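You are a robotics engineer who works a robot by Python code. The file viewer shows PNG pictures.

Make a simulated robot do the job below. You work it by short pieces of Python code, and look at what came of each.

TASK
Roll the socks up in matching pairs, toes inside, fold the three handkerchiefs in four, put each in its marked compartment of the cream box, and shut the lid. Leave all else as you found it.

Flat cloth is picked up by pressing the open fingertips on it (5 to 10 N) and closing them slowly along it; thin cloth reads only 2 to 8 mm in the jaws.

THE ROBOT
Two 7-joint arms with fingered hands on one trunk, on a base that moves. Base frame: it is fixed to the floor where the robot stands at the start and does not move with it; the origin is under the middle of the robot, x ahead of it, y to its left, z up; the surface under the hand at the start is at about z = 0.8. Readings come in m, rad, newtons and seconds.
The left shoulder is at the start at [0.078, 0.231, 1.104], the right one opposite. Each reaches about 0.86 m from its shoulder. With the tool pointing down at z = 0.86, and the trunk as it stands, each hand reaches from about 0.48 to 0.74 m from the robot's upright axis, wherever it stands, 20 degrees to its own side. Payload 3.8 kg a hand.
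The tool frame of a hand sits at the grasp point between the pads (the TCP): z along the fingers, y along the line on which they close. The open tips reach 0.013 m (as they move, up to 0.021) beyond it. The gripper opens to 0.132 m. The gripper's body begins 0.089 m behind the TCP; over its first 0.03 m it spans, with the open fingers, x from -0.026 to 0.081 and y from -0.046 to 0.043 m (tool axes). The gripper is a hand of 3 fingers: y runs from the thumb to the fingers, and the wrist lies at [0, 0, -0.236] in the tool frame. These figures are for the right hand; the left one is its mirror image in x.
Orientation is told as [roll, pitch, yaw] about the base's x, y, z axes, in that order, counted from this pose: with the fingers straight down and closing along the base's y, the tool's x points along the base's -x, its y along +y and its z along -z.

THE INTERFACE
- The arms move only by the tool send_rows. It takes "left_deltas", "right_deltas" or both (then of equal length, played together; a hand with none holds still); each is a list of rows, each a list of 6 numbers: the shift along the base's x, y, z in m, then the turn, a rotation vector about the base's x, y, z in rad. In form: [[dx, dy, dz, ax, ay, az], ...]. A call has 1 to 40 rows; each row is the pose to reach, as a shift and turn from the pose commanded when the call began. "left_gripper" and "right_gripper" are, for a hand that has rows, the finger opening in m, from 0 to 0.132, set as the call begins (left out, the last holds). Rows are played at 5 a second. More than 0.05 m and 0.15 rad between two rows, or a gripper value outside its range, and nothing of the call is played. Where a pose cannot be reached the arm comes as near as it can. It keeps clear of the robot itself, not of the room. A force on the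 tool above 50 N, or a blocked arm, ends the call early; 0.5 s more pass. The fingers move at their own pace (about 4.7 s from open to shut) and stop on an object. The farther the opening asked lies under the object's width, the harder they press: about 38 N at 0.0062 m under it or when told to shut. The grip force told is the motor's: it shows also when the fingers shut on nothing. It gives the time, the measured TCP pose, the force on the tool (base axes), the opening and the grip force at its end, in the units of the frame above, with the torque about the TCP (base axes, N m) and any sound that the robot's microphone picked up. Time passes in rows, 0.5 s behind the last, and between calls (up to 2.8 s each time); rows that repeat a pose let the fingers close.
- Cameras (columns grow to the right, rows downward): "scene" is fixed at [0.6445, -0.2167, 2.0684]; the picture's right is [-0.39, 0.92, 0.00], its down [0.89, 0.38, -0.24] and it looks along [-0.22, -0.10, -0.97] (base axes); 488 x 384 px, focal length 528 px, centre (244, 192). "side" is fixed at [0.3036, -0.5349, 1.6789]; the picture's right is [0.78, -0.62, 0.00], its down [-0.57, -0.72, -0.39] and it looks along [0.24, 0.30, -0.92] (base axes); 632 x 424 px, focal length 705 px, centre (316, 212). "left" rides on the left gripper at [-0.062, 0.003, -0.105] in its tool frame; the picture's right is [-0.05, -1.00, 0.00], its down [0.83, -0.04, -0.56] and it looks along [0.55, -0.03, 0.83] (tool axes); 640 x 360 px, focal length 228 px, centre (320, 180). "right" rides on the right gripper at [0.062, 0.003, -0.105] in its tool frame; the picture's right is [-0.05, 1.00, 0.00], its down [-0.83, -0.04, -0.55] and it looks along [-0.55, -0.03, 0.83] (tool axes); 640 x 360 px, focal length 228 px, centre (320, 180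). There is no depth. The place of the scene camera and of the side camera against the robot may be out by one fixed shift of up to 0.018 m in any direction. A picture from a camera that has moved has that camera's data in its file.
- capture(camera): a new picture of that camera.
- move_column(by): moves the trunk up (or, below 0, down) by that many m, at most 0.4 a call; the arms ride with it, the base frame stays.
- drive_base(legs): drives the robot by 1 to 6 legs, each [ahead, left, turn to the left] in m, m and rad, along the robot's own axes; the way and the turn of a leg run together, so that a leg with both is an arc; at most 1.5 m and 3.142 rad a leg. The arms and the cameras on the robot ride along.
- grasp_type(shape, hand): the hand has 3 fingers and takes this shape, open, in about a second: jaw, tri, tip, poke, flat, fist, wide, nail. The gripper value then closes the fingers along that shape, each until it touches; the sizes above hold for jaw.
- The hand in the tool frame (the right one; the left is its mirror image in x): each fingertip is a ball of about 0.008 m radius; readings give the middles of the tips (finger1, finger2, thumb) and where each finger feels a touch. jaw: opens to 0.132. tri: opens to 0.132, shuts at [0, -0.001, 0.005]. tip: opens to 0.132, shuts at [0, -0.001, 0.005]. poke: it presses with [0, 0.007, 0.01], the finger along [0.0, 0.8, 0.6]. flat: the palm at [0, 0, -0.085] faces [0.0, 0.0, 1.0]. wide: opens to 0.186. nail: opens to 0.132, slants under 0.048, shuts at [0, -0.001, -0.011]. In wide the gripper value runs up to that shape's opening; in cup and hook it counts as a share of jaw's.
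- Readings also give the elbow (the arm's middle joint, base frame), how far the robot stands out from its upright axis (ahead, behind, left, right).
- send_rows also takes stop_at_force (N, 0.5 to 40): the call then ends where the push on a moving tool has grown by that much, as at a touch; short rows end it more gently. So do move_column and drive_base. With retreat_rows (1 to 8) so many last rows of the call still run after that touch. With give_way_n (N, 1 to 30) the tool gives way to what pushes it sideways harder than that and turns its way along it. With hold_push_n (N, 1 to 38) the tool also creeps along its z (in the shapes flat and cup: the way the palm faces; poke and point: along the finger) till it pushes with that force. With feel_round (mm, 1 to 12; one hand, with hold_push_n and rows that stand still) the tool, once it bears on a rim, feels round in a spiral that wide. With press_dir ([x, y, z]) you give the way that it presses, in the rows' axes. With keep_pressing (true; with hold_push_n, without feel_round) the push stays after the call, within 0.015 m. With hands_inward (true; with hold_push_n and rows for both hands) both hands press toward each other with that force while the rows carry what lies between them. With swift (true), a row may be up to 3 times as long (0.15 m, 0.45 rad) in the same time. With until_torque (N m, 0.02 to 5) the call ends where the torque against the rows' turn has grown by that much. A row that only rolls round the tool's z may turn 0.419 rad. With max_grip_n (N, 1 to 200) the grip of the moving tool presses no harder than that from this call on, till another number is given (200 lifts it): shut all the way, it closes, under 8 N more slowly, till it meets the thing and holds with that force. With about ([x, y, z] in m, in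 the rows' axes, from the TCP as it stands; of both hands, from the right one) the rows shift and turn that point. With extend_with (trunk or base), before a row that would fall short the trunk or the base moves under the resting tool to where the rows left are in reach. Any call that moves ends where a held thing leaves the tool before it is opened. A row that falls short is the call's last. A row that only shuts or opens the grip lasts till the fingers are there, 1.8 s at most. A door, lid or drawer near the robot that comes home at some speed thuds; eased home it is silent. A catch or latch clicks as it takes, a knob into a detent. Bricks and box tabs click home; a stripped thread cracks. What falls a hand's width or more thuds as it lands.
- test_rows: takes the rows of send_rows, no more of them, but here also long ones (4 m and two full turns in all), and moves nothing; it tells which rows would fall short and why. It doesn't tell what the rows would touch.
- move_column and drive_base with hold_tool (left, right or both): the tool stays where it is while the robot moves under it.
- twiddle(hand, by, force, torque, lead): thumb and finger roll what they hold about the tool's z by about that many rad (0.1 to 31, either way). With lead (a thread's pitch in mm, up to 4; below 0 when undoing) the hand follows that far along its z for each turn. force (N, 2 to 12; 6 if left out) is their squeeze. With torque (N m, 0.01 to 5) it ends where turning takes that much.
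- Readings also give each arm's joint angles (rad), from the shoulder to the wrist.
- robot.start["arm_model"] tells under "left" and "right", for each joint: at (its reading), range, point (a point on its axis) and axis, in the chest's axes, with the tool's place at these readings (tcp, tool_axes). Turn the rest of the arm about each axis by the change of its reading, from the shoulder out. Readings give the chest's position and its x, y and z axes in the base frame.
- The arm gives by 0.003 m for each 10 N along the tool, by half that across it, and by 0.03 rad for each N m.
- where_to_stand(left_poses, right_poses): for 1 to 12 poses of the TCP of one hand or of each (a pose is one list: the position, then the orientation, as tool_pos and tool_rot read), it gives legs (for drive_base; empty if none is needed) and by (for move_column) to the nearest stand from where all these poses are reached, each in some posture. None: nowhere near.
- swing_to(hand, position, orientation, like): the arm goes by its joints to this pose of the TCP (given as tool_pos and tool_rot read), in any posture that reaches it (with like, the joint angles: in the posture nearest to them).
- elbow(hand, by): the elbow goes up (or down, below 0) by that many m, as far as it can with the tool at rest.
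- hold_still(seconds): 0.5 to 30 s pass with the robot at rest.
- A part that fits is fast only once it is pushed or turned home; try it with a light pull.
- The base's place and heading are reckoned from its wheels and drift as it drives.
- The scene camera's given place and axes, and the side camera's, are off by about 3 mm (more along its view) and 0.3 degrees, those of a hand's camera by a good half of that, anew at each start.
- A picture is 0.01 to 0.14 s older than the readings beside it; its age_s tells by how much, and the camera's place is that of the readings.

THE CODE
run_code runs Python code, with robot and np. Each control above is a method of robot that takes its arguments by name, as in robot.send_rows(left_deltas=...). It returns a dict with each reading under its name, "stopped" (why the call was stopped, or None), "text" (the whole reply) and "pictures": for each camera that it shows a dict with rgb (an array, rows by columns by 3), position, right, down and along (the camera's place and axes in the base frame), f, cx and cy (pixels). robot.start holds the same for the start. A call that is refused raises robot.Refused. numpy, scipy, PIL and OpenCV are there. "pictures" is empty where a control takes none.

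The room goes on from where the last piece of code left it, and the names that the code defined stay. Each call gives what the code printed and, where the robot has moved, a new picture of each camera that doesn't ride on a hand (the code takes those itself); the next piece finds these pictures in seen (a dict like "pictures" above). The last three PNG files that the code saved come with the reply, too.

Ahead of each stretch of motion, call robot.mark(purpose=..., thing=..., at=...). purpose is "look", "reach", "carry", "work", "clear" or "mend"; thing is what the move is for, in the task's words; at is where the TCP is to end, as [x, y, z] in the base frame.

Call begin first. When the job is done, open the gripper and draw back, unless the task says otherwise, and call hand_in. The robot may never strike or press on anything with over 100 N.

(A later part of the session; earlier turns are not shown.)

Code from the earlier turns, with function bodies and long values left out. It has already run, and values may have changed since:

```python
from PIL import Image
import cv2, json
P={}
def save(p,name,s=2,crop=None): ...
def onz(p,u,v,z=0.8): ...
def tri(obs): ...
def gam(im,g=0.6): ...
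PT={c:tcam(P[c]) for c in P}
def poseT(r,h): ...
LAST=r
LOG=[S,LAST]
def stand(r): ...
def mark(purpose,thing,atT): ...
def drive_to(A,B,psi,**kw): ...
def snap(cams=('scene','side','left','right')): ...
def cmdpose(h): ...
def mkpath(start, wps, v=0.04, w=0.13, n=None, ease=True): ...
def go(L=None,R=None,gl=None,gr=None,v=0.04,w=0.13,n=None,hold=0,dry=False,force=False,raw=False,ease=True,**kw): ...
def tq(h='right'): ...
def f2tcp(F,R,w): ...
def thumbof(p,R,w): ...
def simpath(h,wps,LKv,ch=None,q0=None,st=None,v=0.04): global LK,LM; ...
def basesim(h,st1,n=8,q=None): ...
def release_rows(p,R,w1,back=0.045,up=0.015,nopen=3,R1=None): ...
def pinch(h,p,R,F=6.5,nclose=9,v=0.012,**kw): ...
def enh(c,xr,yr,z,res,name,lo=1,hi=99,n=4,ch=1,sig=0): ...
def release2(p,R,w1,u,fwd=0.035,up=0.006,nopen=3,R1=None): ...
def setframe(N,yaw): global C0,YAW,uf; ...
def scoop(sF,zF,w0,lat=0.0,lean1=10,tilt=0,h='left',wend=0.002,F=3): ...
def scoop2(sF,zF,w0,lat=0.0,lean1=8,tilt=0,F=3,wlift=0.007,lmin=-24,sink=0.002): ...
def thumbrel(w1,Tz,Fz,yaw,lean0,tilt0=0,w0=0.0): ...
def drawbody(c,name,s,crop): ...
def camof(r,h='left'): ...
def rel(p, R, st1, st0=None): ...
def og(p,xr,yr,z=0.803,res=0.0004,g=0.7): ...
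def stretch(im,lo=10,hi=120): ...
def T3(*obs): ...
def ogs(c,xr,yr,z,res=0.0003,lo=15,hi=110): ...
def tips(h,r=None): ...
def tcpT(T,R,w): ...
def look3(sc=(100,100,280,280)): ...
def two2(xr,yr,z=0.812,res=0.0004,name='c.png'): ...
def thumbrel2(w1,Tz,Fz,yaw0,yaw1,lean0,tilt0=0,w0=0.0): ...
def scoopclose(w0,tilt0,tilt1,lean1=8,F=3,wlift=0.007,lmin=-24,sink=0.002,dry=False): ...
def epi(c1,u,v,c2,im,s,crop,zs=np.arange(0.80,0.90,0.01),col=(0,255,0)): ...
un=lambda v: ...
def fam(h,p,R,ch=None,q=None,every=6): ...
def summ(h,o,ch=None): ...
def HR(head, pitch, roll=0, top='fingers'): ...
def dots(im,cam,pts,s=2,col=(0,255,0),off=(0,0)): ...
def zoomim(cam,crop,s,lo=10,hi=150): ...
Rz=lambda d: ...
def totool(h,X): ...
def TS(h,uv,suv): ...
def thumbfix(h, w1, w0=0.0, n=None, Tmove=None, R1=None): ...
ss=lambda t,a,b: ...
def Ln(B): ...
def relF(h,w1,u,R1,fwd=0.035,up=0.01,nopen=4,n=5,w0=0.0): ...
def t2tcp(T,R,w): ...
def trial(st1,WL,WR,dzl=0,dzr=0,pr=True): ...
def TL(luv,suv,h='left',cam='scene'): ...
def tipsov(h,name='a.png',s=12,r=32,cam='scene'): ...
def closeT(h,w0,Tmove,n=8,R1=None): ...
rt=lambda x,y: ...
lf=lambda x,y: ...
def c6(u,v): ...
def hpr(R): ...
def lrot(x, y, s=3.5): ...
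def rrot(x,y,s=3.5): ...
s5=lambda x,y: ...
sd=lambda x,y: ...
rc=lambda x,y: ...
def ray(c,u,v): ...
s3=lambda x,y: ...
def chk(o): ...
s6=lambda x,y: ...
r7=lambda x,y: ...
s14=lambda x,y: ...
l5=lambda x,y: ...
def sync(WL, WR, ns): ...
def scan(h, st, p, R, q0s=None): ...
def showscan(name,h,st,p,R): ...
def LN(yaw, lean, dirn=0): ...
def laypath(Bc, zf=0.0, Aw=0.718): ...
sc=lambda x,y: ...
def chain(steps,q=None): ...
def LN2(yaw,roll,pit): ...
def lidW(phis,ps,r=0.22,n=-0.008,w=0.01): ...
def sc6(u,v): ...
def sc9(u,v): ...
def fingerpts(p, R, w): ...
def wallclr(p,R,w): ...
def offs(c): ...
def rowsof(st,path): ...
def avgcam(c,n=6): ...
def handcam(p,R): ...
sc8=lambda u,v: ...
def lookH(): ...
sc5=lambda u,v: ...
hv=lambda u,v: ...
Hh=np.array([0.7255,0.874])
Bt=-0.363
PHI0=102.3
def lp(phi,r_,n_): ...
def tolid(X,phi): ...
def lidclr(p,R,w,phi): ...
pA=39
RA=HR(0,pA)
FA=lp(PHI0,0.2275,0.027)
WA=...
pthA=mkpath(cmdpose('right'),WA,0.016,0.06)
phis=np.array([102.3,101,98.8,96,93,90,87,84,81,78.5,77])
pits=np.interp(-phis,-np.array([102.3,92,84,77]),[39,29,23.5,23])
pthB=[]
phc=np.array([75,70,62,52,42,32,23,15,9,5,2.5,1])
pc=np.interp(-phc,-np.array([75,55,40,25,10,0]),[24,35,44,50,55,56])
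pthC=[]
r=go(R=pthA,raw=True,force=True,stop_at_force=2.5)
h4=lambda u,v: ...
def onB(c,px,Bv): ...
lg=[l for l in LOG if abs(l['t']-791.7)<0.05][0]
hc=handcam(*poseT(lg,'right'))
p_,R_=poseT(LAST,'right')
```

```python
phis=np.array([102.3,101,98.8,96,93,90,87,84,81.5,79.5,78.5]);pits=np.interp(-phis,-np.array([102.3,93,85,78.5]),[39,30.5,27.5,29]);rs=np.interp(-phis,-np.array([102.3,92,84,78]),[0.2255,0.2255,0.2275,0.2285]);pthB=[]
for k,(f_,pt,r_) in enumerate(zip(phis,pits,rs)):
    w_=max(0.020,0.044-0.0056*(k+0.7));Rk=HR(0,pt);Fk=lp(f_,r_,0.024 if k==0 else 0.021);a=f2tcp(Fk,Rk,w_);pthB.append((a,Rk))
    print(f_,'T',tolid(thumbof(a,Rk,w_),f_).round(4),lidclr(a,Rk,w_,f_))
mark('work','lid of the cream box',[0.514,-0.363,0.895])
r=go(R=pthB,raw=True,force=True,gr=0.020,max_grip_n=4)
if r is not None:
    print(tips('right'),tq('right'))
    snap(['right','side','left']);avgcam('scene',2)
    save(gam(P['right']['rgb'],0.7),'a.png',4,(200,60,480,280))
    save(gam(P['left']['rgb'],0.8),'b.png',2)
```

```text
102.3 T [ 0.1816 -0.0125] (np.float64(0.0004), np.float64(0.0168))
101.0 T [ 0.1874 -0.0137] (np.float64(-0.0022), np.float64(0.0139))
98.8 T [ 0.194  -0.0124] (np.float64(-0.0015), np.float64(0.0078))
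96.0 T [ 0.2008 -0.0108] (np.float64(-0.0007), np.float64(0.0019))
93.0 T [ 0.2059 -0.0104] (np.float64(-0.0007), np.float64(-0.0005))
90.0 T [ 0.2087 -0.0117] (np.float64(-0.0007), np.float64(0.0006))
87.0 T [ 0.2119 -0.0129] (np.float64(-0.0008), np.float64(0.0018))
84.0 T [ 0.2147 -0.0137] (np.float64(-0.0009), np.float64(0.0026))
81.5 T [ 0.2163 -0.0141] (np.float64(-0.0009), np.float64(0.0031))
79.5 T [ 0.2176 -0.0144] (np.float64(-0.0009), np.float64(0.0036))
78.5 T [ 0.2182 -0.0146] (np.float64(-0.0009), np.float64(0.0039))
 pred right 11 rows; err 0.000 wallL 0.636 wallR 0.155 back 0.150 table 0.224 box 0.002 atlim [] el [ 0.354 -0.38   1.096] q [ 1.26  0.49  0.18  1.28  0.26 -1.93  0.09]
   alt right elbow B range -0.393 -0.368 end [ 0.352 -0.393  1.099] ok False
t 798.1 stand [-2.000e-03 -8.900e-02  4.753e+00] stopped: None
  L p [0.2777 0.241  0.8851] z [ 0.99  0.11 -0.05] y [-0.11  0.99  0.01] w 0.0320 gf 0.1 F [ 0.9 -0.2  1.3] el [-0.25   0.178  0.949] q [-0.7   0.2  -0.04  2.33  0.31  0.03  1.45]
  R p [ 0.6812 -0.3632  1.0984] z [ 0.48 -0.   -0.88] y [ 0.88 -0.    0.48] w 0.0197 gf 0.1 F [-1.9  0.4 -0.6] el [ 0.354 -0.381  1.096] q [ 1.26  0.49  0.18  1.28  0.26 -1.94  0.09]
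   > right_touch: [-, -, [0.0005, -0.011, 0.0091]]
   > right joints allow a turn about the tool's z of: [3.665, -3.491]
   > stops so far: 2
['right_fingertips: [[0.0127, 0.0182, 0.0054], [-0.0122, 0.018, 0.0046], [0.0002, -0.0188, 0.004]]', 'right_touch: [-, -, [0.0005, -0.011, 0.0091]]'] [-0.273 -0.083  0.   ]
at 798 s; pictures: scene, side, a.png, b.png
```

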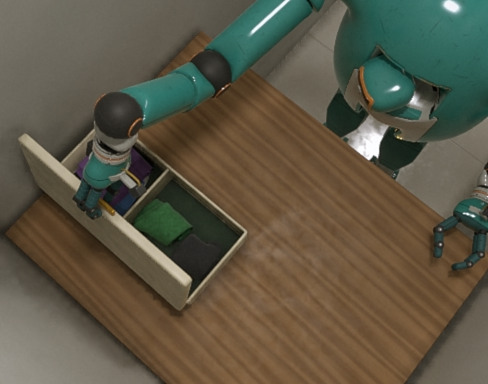

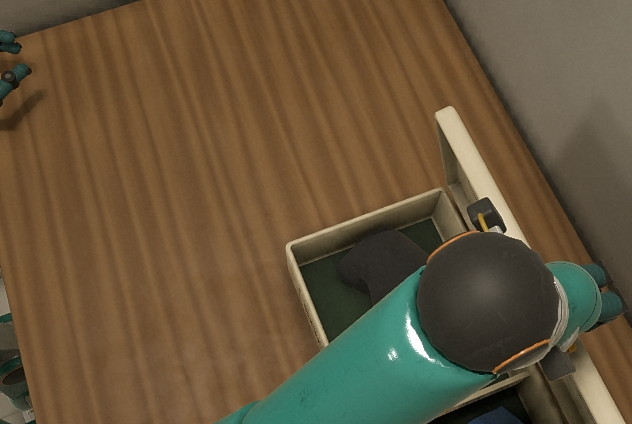

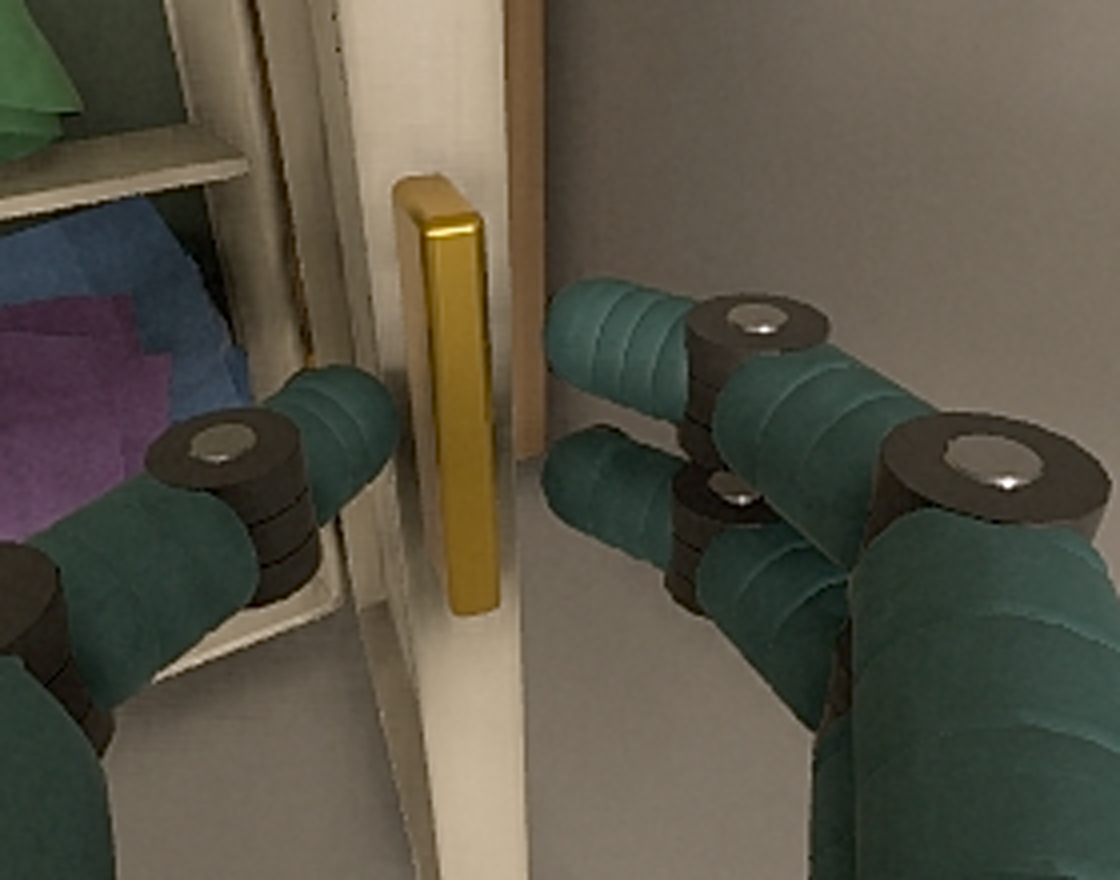

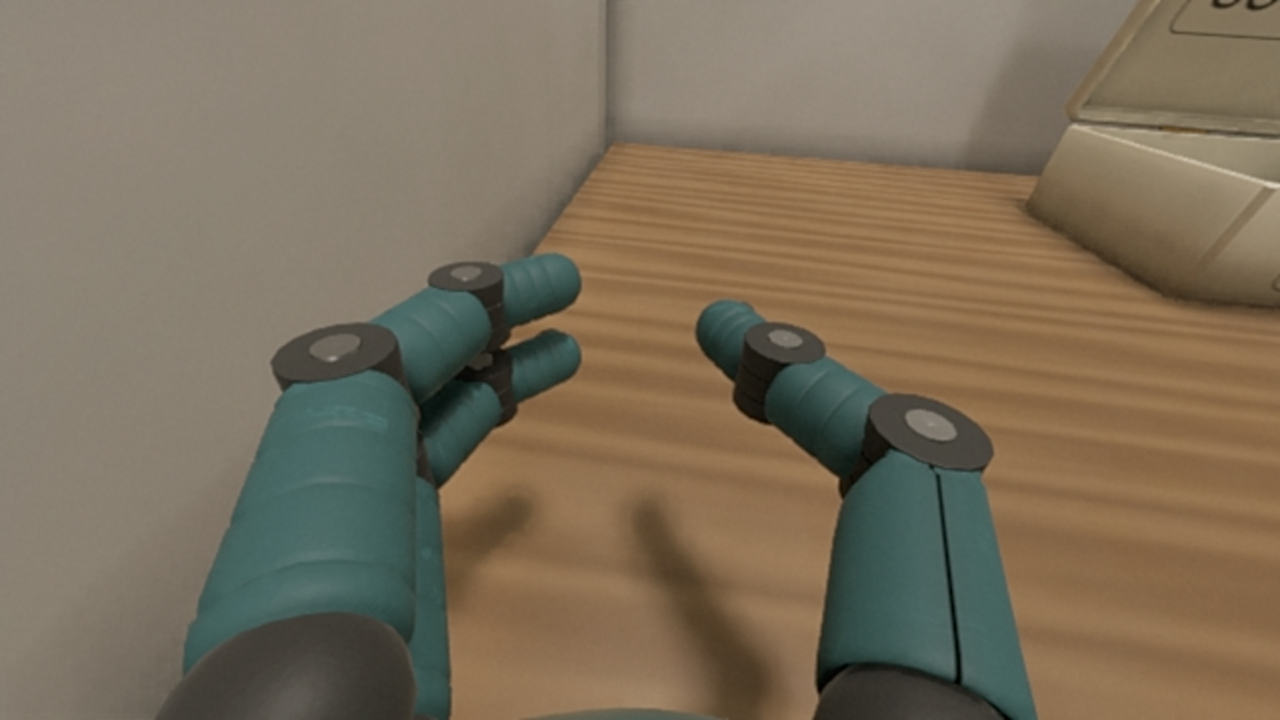

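```python
phc=np.array([74.5,71,66,60,53,46,39,32,26,20,15.5,12.5,11]);pc=np.interp(-phc,-np.array([76,68,55,40,25,10,0]),[29,37,46,53,57,59,59]);rc=np.interp(-phc,-np.array([76,62]),[0.2195,0.2245]);pthC=[]
for k,(f_,pt,r_) in enumerate(zip(phc,pc,rc)):
    w_=min(0.04,0.020+0.0056*(k+0.7));Rk=HR(0,pt);a=t2tcp(lp(f_,r_,-0.003),Rk,w_);pthC.append((a,Rk))
p_,R_=poseT(LAST,'right');print(tolid(thumbof(p_,R_,0.02),76).round(4))
ok,o=simpath('right',pthC,1.0);print(summ('right',o),chk(o))
LIDOPEN=False
r=go(R=pthC,raw=True,gr=0.04)
if r is not None:
    print(tips('right'),tq('right'))
    snap(['right','side','left']);avgcam('scene',2)
    save(gam(P['right']['rgb'],0.7),'a.png',4,(200,60,480,280))
    save(gam(P['right']['rgb'],0.7),'b.png',2)
```

```text
[ 0.2197 -0.006 ]
err 0.0000 elB -0.444..-0.389 sw 22 q2min 0.36 q4 1.40..2.32 q6 -1.93..-1.35 q7 0.12..0.30 qend [ 0.2   0.36  0.1   2.31  0.16 -1.35  0.28] wallR 0.091 row 5/8 sph 5
 pred right 13 rows; err 0.000 wallL 0.636 wallR 0.131 back 0.229 table 0.016 box 0.101 atlim [] el [ 0.092 -0.394  0.865] q [ 0.22  0.22  0.17  2.31  0.14 -1.37  0.12]
   alt right elbow B range -0.463 -0.387 end [ 0.092 -0.458  0.886] ok True
t 801.3 stand [-2.000e-03 -8.900e-02  4.753e+00] stopped: None
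  L p [0.2777 0.241  0.8851] z [ 0.99  0.11 -0.05] y [-0.11  0.99  0.01] w 0.0320 gf 0.0 F [ 0.9 -0.2  1.1] el [-0.25   0.178  0.949] q [-0.7   0.2  -0.04  2.33  0.31  0.03  1.45]
  R p [ 0.5163 -0.3633  0.9408] z [ 0.85  0.   -0.52] y [0.52 0.   0.85] w 0.0398 gf 0.2 F [-2.2  0.3 -1.8] el [ 0.093 -0.397  0.866] q [ 0.22  0.22  0.18  2.31  0.14 -1.38  0.13]
   > right_touch: [-, -, [-0.0008, -0.0214, -0.0013]]
   > right joints allow a turn about the tool's z of: [0.873, -4.712]
   > stops so far: 2
['right_fingertips: [[0.0123, 0.0283, 0.0055], [-0.0121, 0.0285, 0.0051], [0.0003, -0.0298, 0.0043]]', 'right_touch: [-, -, [-0.0008, -0.0214, -0.0013]]'] [-0.27  -0.103 -0.014]
at 801 s; pictures: scene, side, a.png, b.png
```

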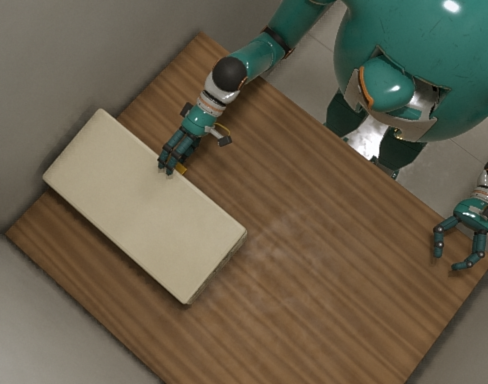

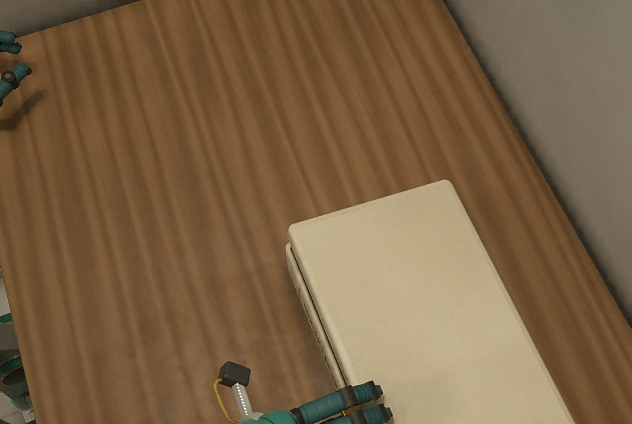

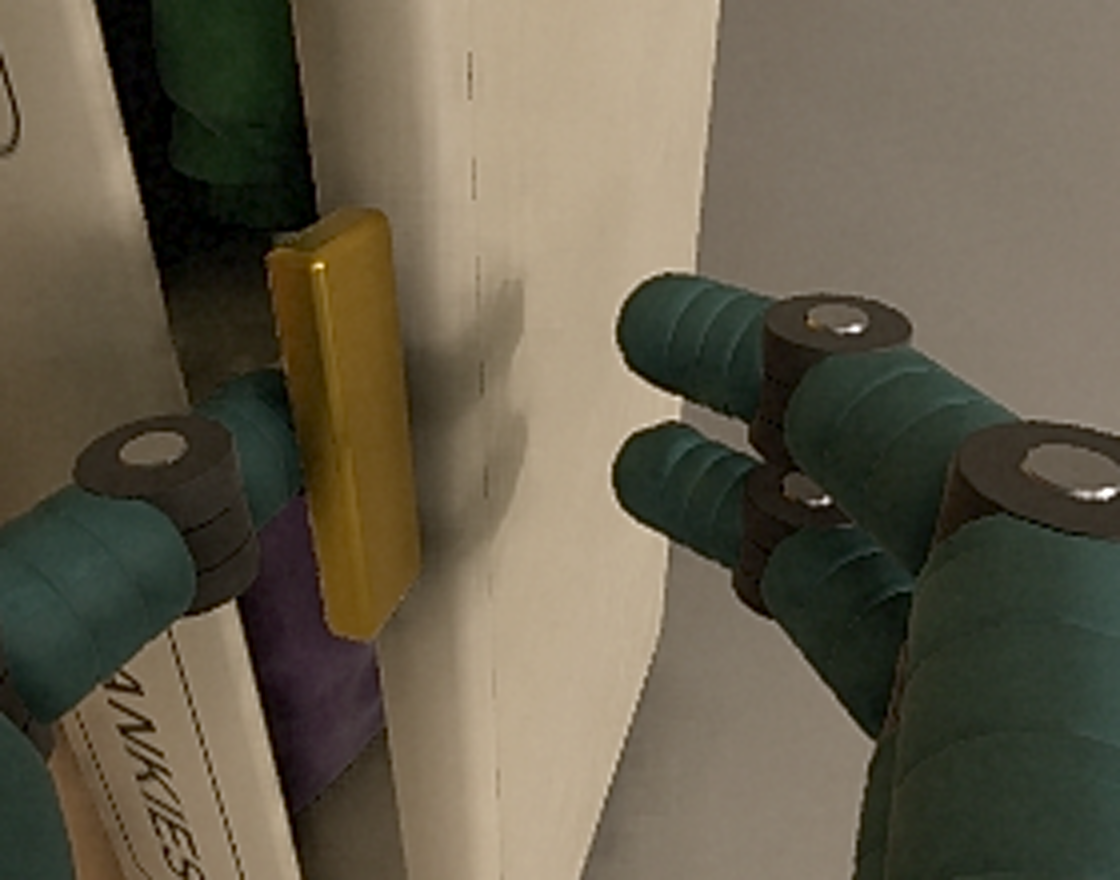

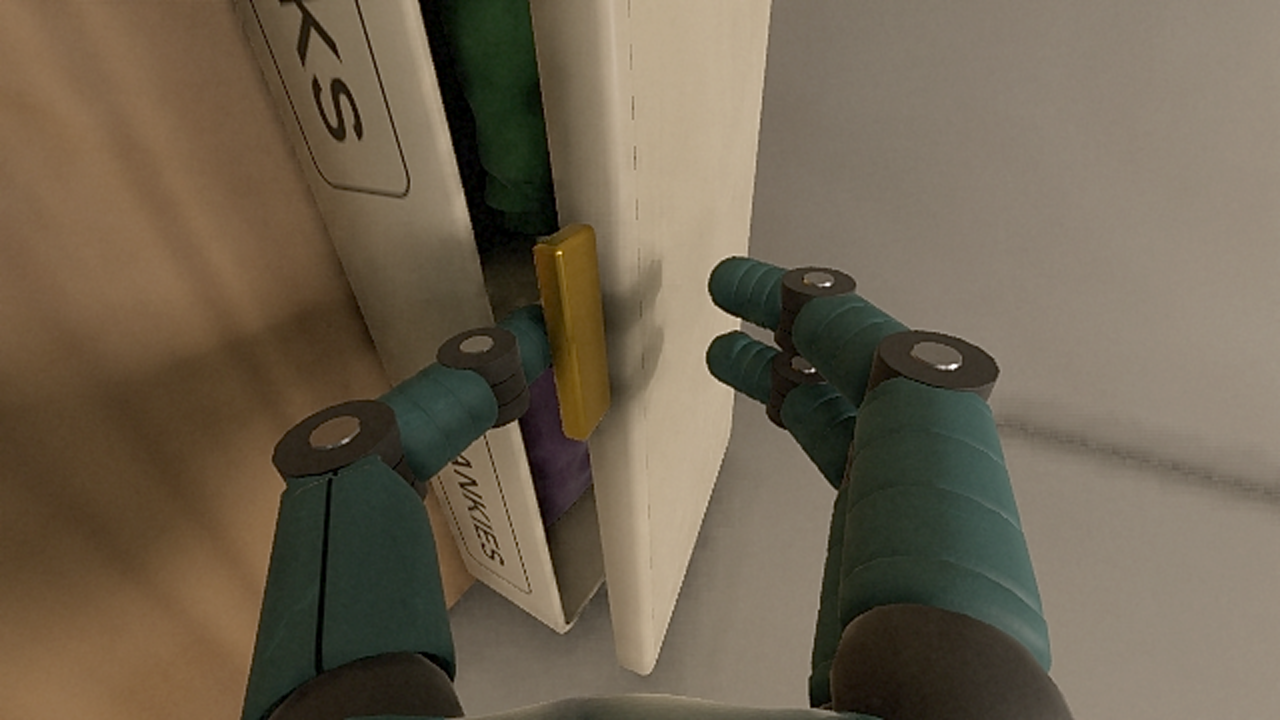

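```python
o,d1=ray(PT['right'],*h4(272,256));o,d2=ray(PT['right'],*h4(325,630))
t=np.linalg.lstsq(np.c_[d1,-d2],np.array([0,0.0587,0]),rcond=None)[0];X=o+t[0]*d1;print('tab tip under edge',X.round(4),(o+t[1]*d2).round(4),tolid(X,11).round(4))
p_,R_=poseT(LAST,'right');Th=p_+R_@np.array(LAST['right_fingertips'][2]);print('thumb',Th.round(4),tolid(Th,11).round(4))
o,d1=ray(PT['right'],*hv(460,170));o,d2=ray(PT['right'],*hv(548,545));print('rim',[onz(PT['right'],*hv(*px),0.874).round(4) for px in [(460,170),(490,300),(548,545)]])
for pe in (54,50,46):
    phd=np.array([9.5,7.2,5,3.2,1.8,0.7,-0.3,-1.3]);pd_=np.interp(-phd,[-11,-1],[59,pe]);pthD=[(t2tcp(lp(f_,0.2255,-0.003),HR(0,pt),0.04),HR(0,pt)) for f_,pt in zip(phd,pd_)]
    pthD+=[(pthD[-1][0]+np.array(d),pthD[-1][1]) for d in ([-0.006,0,0],[-0.016,0,0],[-0.024,0,0.002])]
    print(pe,[lidclr(a,b,0.04,max(0,f_))[0] for (a,b),f_ in zip(pthD,phd)][-1]);go(R=pthD,raw=True,dry=True)
```

```text
tab tip under edge [ 0.5029 -0.3383  0.9214] [ 0.5014 -0.3969  0.9199] [0.2275 0.0041]
thumb [ 0.5045 -0.3631  0.9131] [ 0.2244 -0.0038]
rim [array([ 0.524, -0.328,  0.874]), array([ 0.5229, -0.3709,  0.874 ]), array([ 0.5203, -0.5095,  0.874 ])]
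54 0.0078
 pred right 11 rows; err 0.000 wallL 0.636 wallR 0.140 back 0.428 table 0.036 box 0.071 atlim [] el [ 0.056 -0.393  0.86 ] q [ 0.12  0.2   0.15  2.31  0.13 -1.35  0.12]
50 0.0054
 pred right 11 rows; err 0.000 wallL 0.636 wallR 0.139 back 0.422 table 0.029 box 0.069 atlim [] el [ 0.076 -0.396  0.863] q [ 0.17  0.22  0.15  2.29  0.15 -1.46  0.13]
46 0.0028
 pred right 11 rows; err 0.000 wallL 0.636 wallR 0.137 back 0.415 table 0.020 box 0.067 atlim [] el [ 0.095 -0.398  0.866] q [ 0.23  0.23  0.16  2.27  0.17 -1.56  0.13]
at 801 s; pictures: scene, side
```

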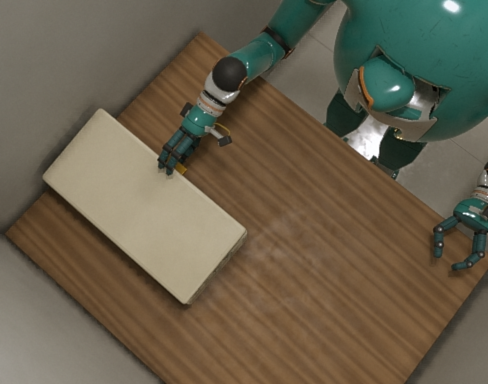

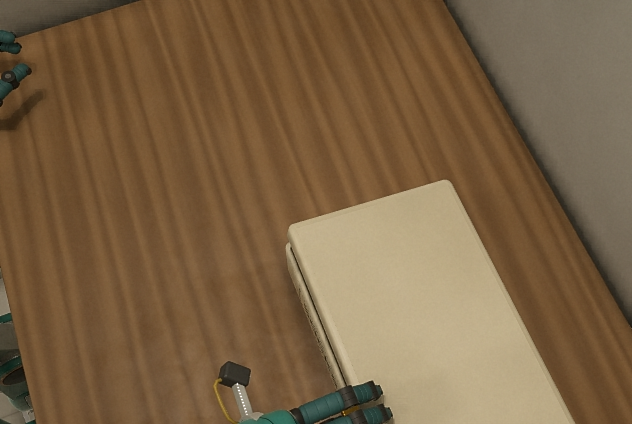

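```python
phd=np.array([9.5,7.2,5,3.2,1.8,0.7,-0.2,-1.0]);pd_=np.interp(-phd,[-11,-1],[59,55]);pthD=[(t2tcp(lp(f_,0.2235,-0.003),HR(0,pt),0.04),HR(0,pt)) for f_,pt in zip(phd,pd_)]
mark('work','lid of the cream box',pthD[-1][0])
r=go(R=pthD,raw=True,stop_at_force=5)
if r is not None:
    print(tips('right'),tq('right'))
    snap(['right','side','left']);avgcam('scene',2)
    save(gam(P['right']['rgb'],0.7),'b.png',2)
    save(gam(P['left']['rgb'],0.8),'a.png',6,(490,20,640,180))
```

```text
pred right 8 rows; err 0.000 wallL 0.636 wallR 0.140 back 0.428 table 0.036 box 0.071 atlim [] el [ 0.075 -0.392  0.862] q [ 0.17  0.2   0.15  2.23  0.13 -1.31  0.12]
t 803.6 stand [-2.000e-03 -8.900e-02  4.753e+00] stopped: None
  L p [0.2776 0.241  0.885 ] z [ 0.99  0.11 -0.05] y [-0.11  0.99  0.01] w 0.0320 gf 0.0 F [ 0.7 -0.3  0.9] el [-0.25   0.178  0.949] q [-0.7   0.2  -0.04  2.33  0.31  0.03  1.45]
  R p [ 0.5149 -0.3634  0.8937] z [ 0.82  0.   -0.57] y [ 0.57 -0.    0.82] w 0.0388 gf 0.1 F [-2.   0.2 -0.6] el [ 0.074 -0.388  0.861] q [ 0.17  0.19  0.16  2.23  0.13 -1.3   0.1 ]
   > right joints allow a turn about the tool's z of: [0.873, -5.411]
   > heard: thud
   > stops so far: 2
['right_fingertips: [[0.0123, 0.0283, 0.0055], [-0.0121, 0.0285, 0.0051], [0.0005, -0.0282, 0.0043]]'] [-0.262 -0.045 -0.013]
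at 804 s; pictures: scene, side, b.png, a.png
```

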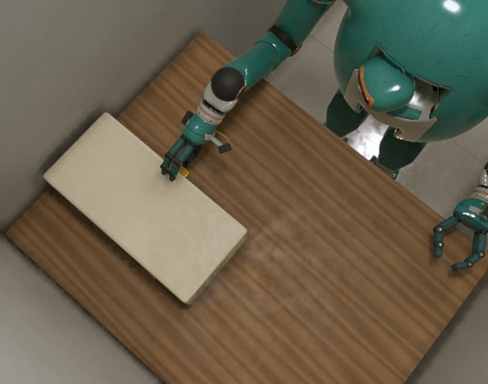

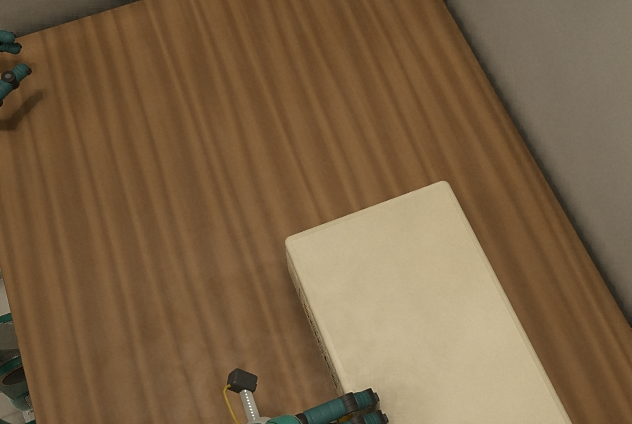

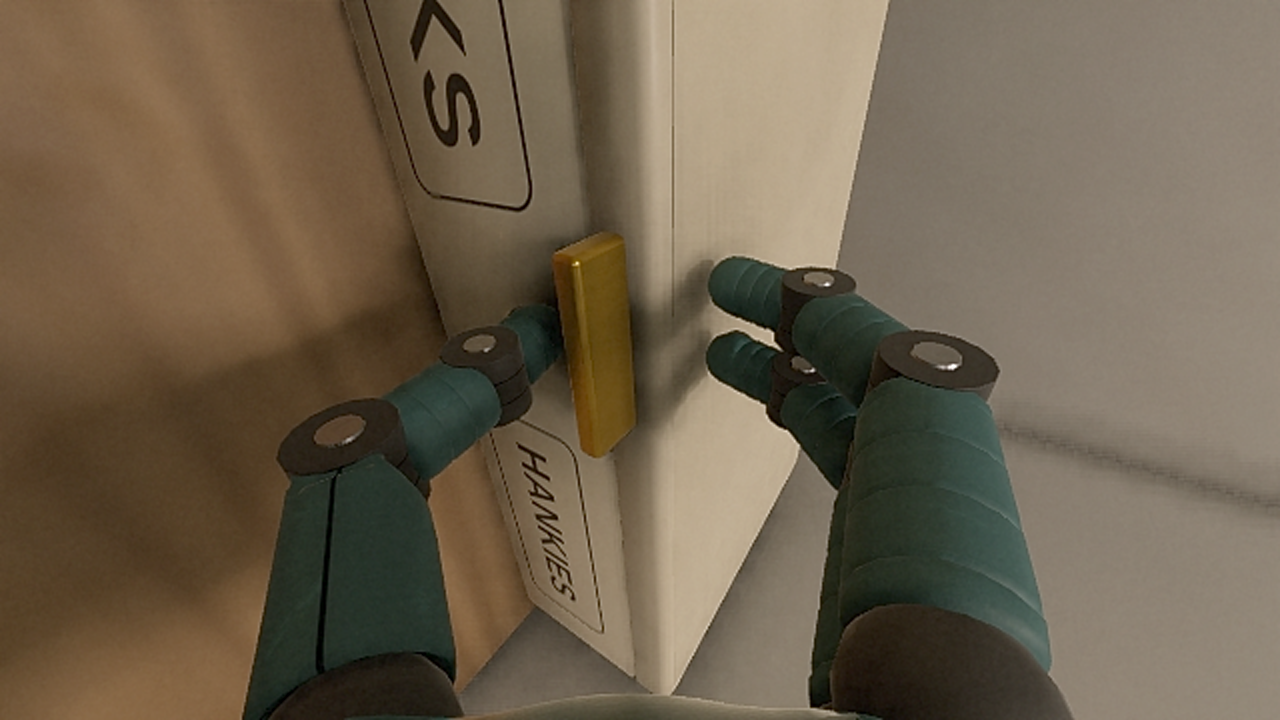

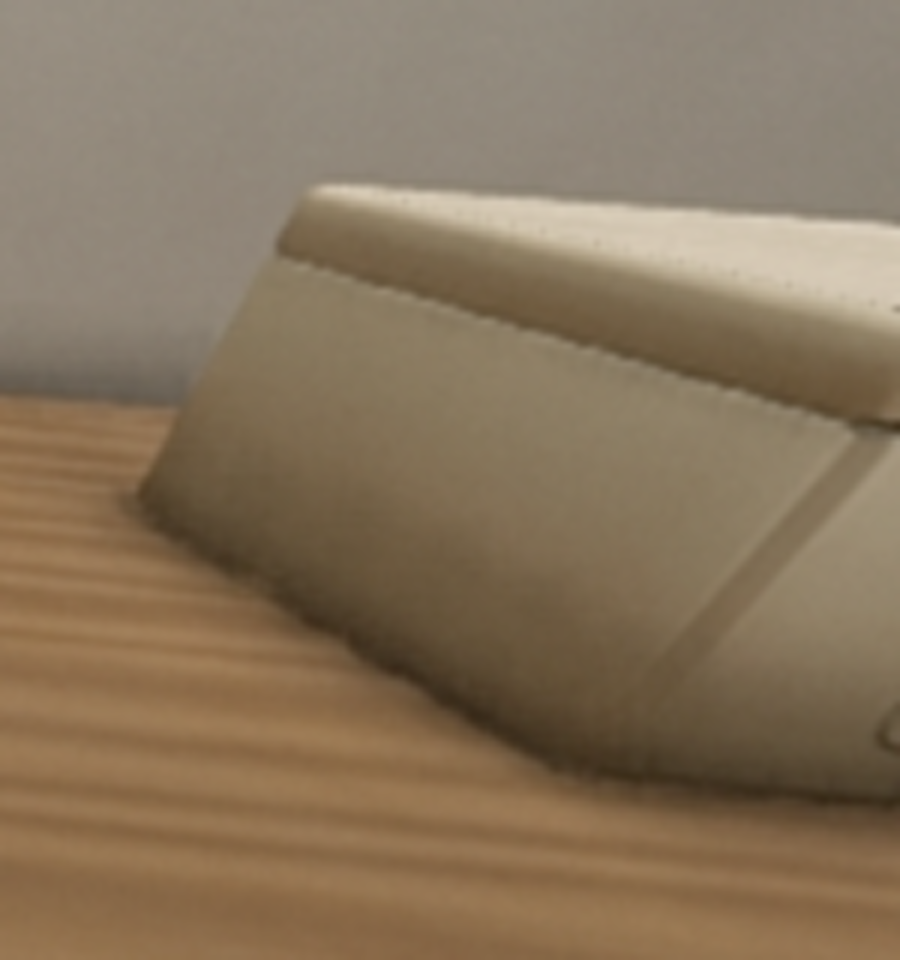

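```python
print(sorted({tuple(np.round(stand(l),2)) for l in LOG})[:4])
p_,R_=cmdpose('right')
mark('clear','lid of the cream box',[0.385,-0.365,0.905])
r=go(R=[(p_+np.array([-0.018,0,0.001]),R_),(p_+np.array([-0.032,0,0.008]),HR(0,53))],gr=0.085,n=7)
if r is not None:
    r=drive_to(-0.10,-0.097,4.75)
    snap(['right','side','left']);avgcam('scene',3)
    save(gam(P['right']['rgb'],0.7),'a.png',2)
    save(gam(P['scene']['rgb'],0.8),'b.png',2)
    s0=robot.start['pictures']['scene']['rgb']
    Image.fromarray(np.hstack([cv2.resize(s0,None,fx=1.5,fy=1.5),cv2.resize(P['scene']['rgb'],None,fx=1.5,fy=1.5)])).save('c.png')
```

```text
[(np.float64(-0.25), np.float64(-0.11), np.float64(5.56)), (np.float64(-0.25), np.float64(-0.11), np.float64(5.61)), (np.float64(-0.23), np.float64(-0.13), np.float64(5.27)), (np.float64(-0.17), np.float64(-0.09), np.float64(5.33))]
 pred right 7 rows; err 0.000 wallL 0.636 wallR 0.144 back 0.431 table 0.049 box 0.074 atlim [] el [ 0.06  -0.391  0.86 ] q [ 0.13  0.19  0.16  2.34  0.14 -1.41  0.11]
t 805.3 stand [-2.000e-03 -8.900e-02  4.753e+00] stopped: None
  L p [0.2777 0.241  0.8851] z [ 0.99  0.11 -0.05] y [-0.11  0.99  0.01] w 0.0320 gf 0.1 F [ 0.6 -0.6  1. ] el [-0.25   0.178  0.949] q [-0.7   0.2  -0.04  2.33  0.31  0.03  1.45]
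  R p [ 0.4829 -0.3633  0.9018] z [ 0.8 -0.  -0.6] y [ 0.6 -0.   0.8] w 0.0830 gf 0.0 F [-1.9  0.4 -0.6] el [ 0.06 -0.39  0.86] q [ 0.13  0.19  0.16  2.34  0.13 -1.41  0.11]
   > right joints allow a turn about the tool's z of: [0.698, -4.712]
   > stops so far: 2
t 806.8 stand [-0.095 -0.093  4.982] stopped: None
  L p [0.1787 0.2322 0.8855] z [ 0.99  0.11 -0.05] y [-0.11  0.99  0.01] w 0.0320 gf 0.1 F [ 0.7 -0.3  1.4] el [-0.348  0.17   0.949] q [-0.7   0.2  -0.04  2.33  0.31  0.03  1.45]
  R p [ 0.3833 -0.3721  0.9019] z [ 0.8 -0.  -0.6] y [ 0.6 -0.   0.8] w 0.0830 gf 0.0 F [-1.9  0.5 -0.6] el [-0.039 -0.4    0.86 ] q [ 0.13  0.19  0.16  2.34  0.13 -1.41  0.11]
   > stops so far: 2
at 807 s; pictures: scene, side, a.png, b.png, c.png
```

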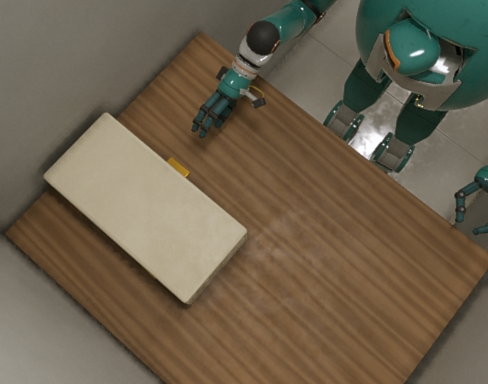

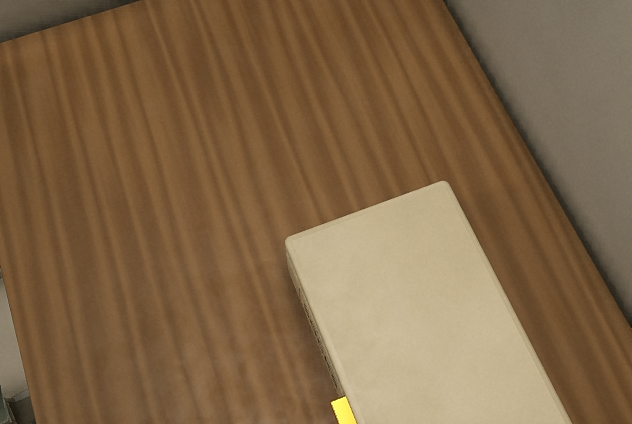

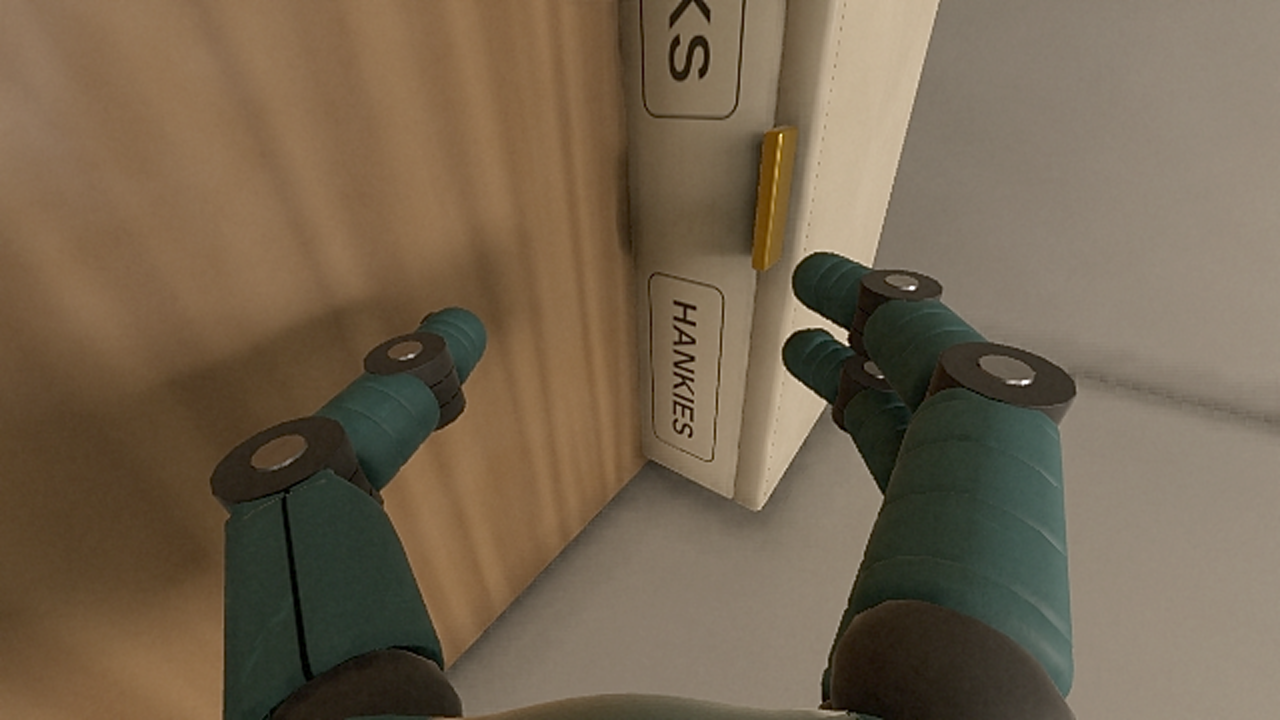

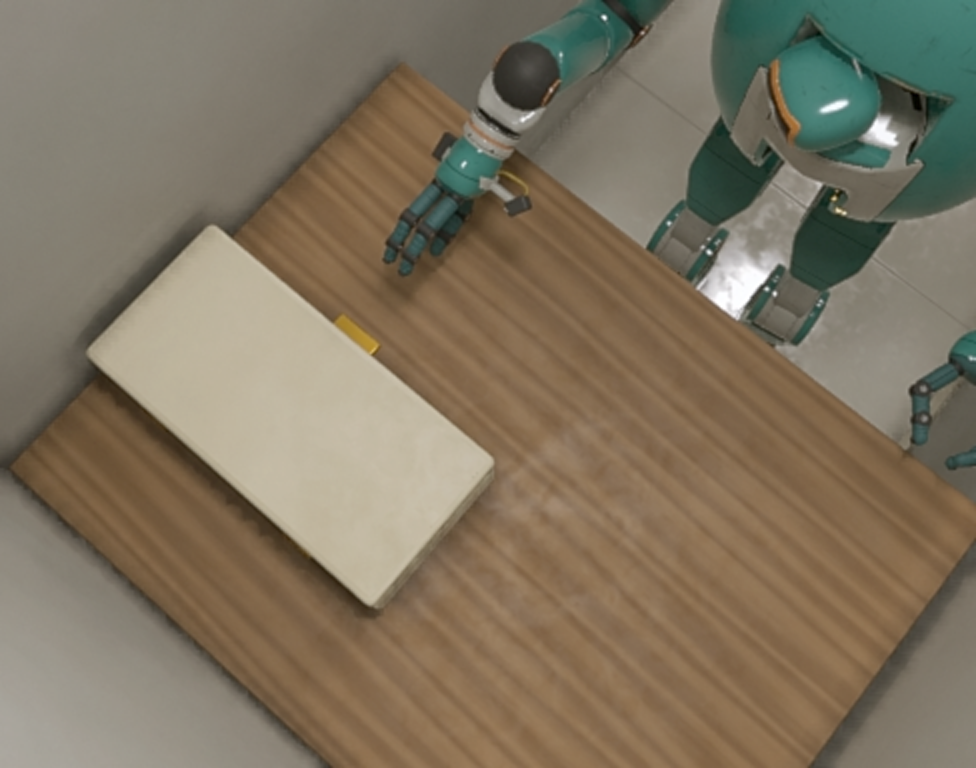

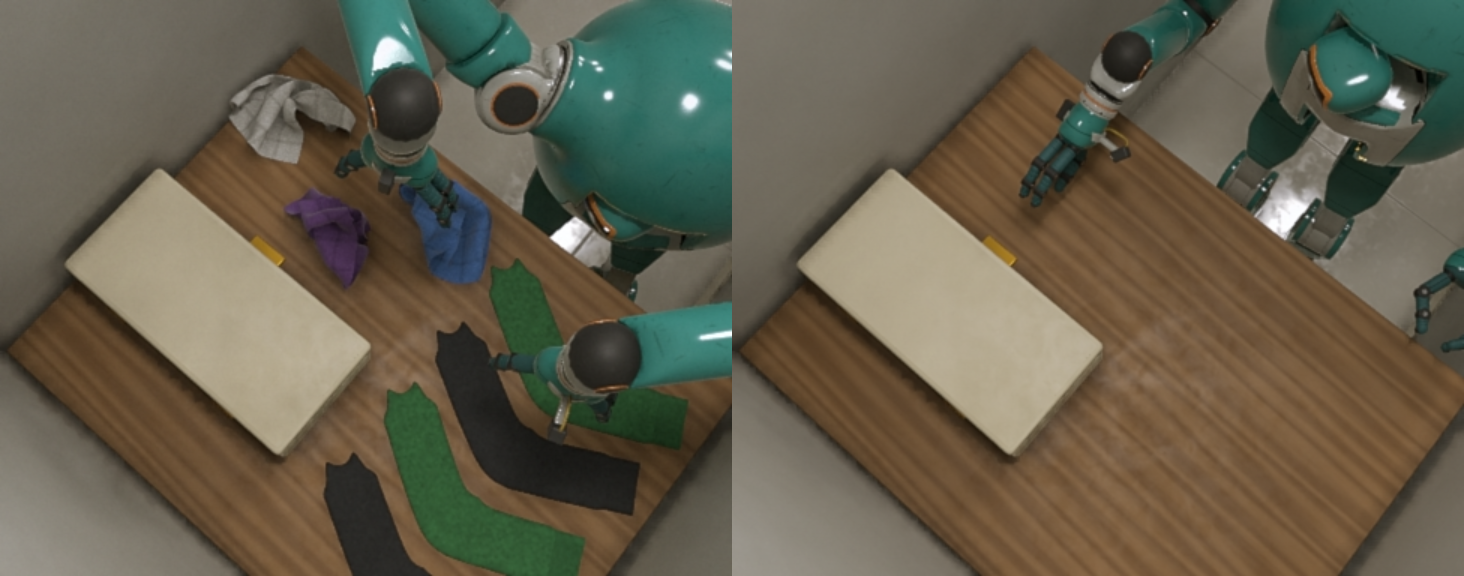

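Request:
hand_in()

```text
Handed in.
```

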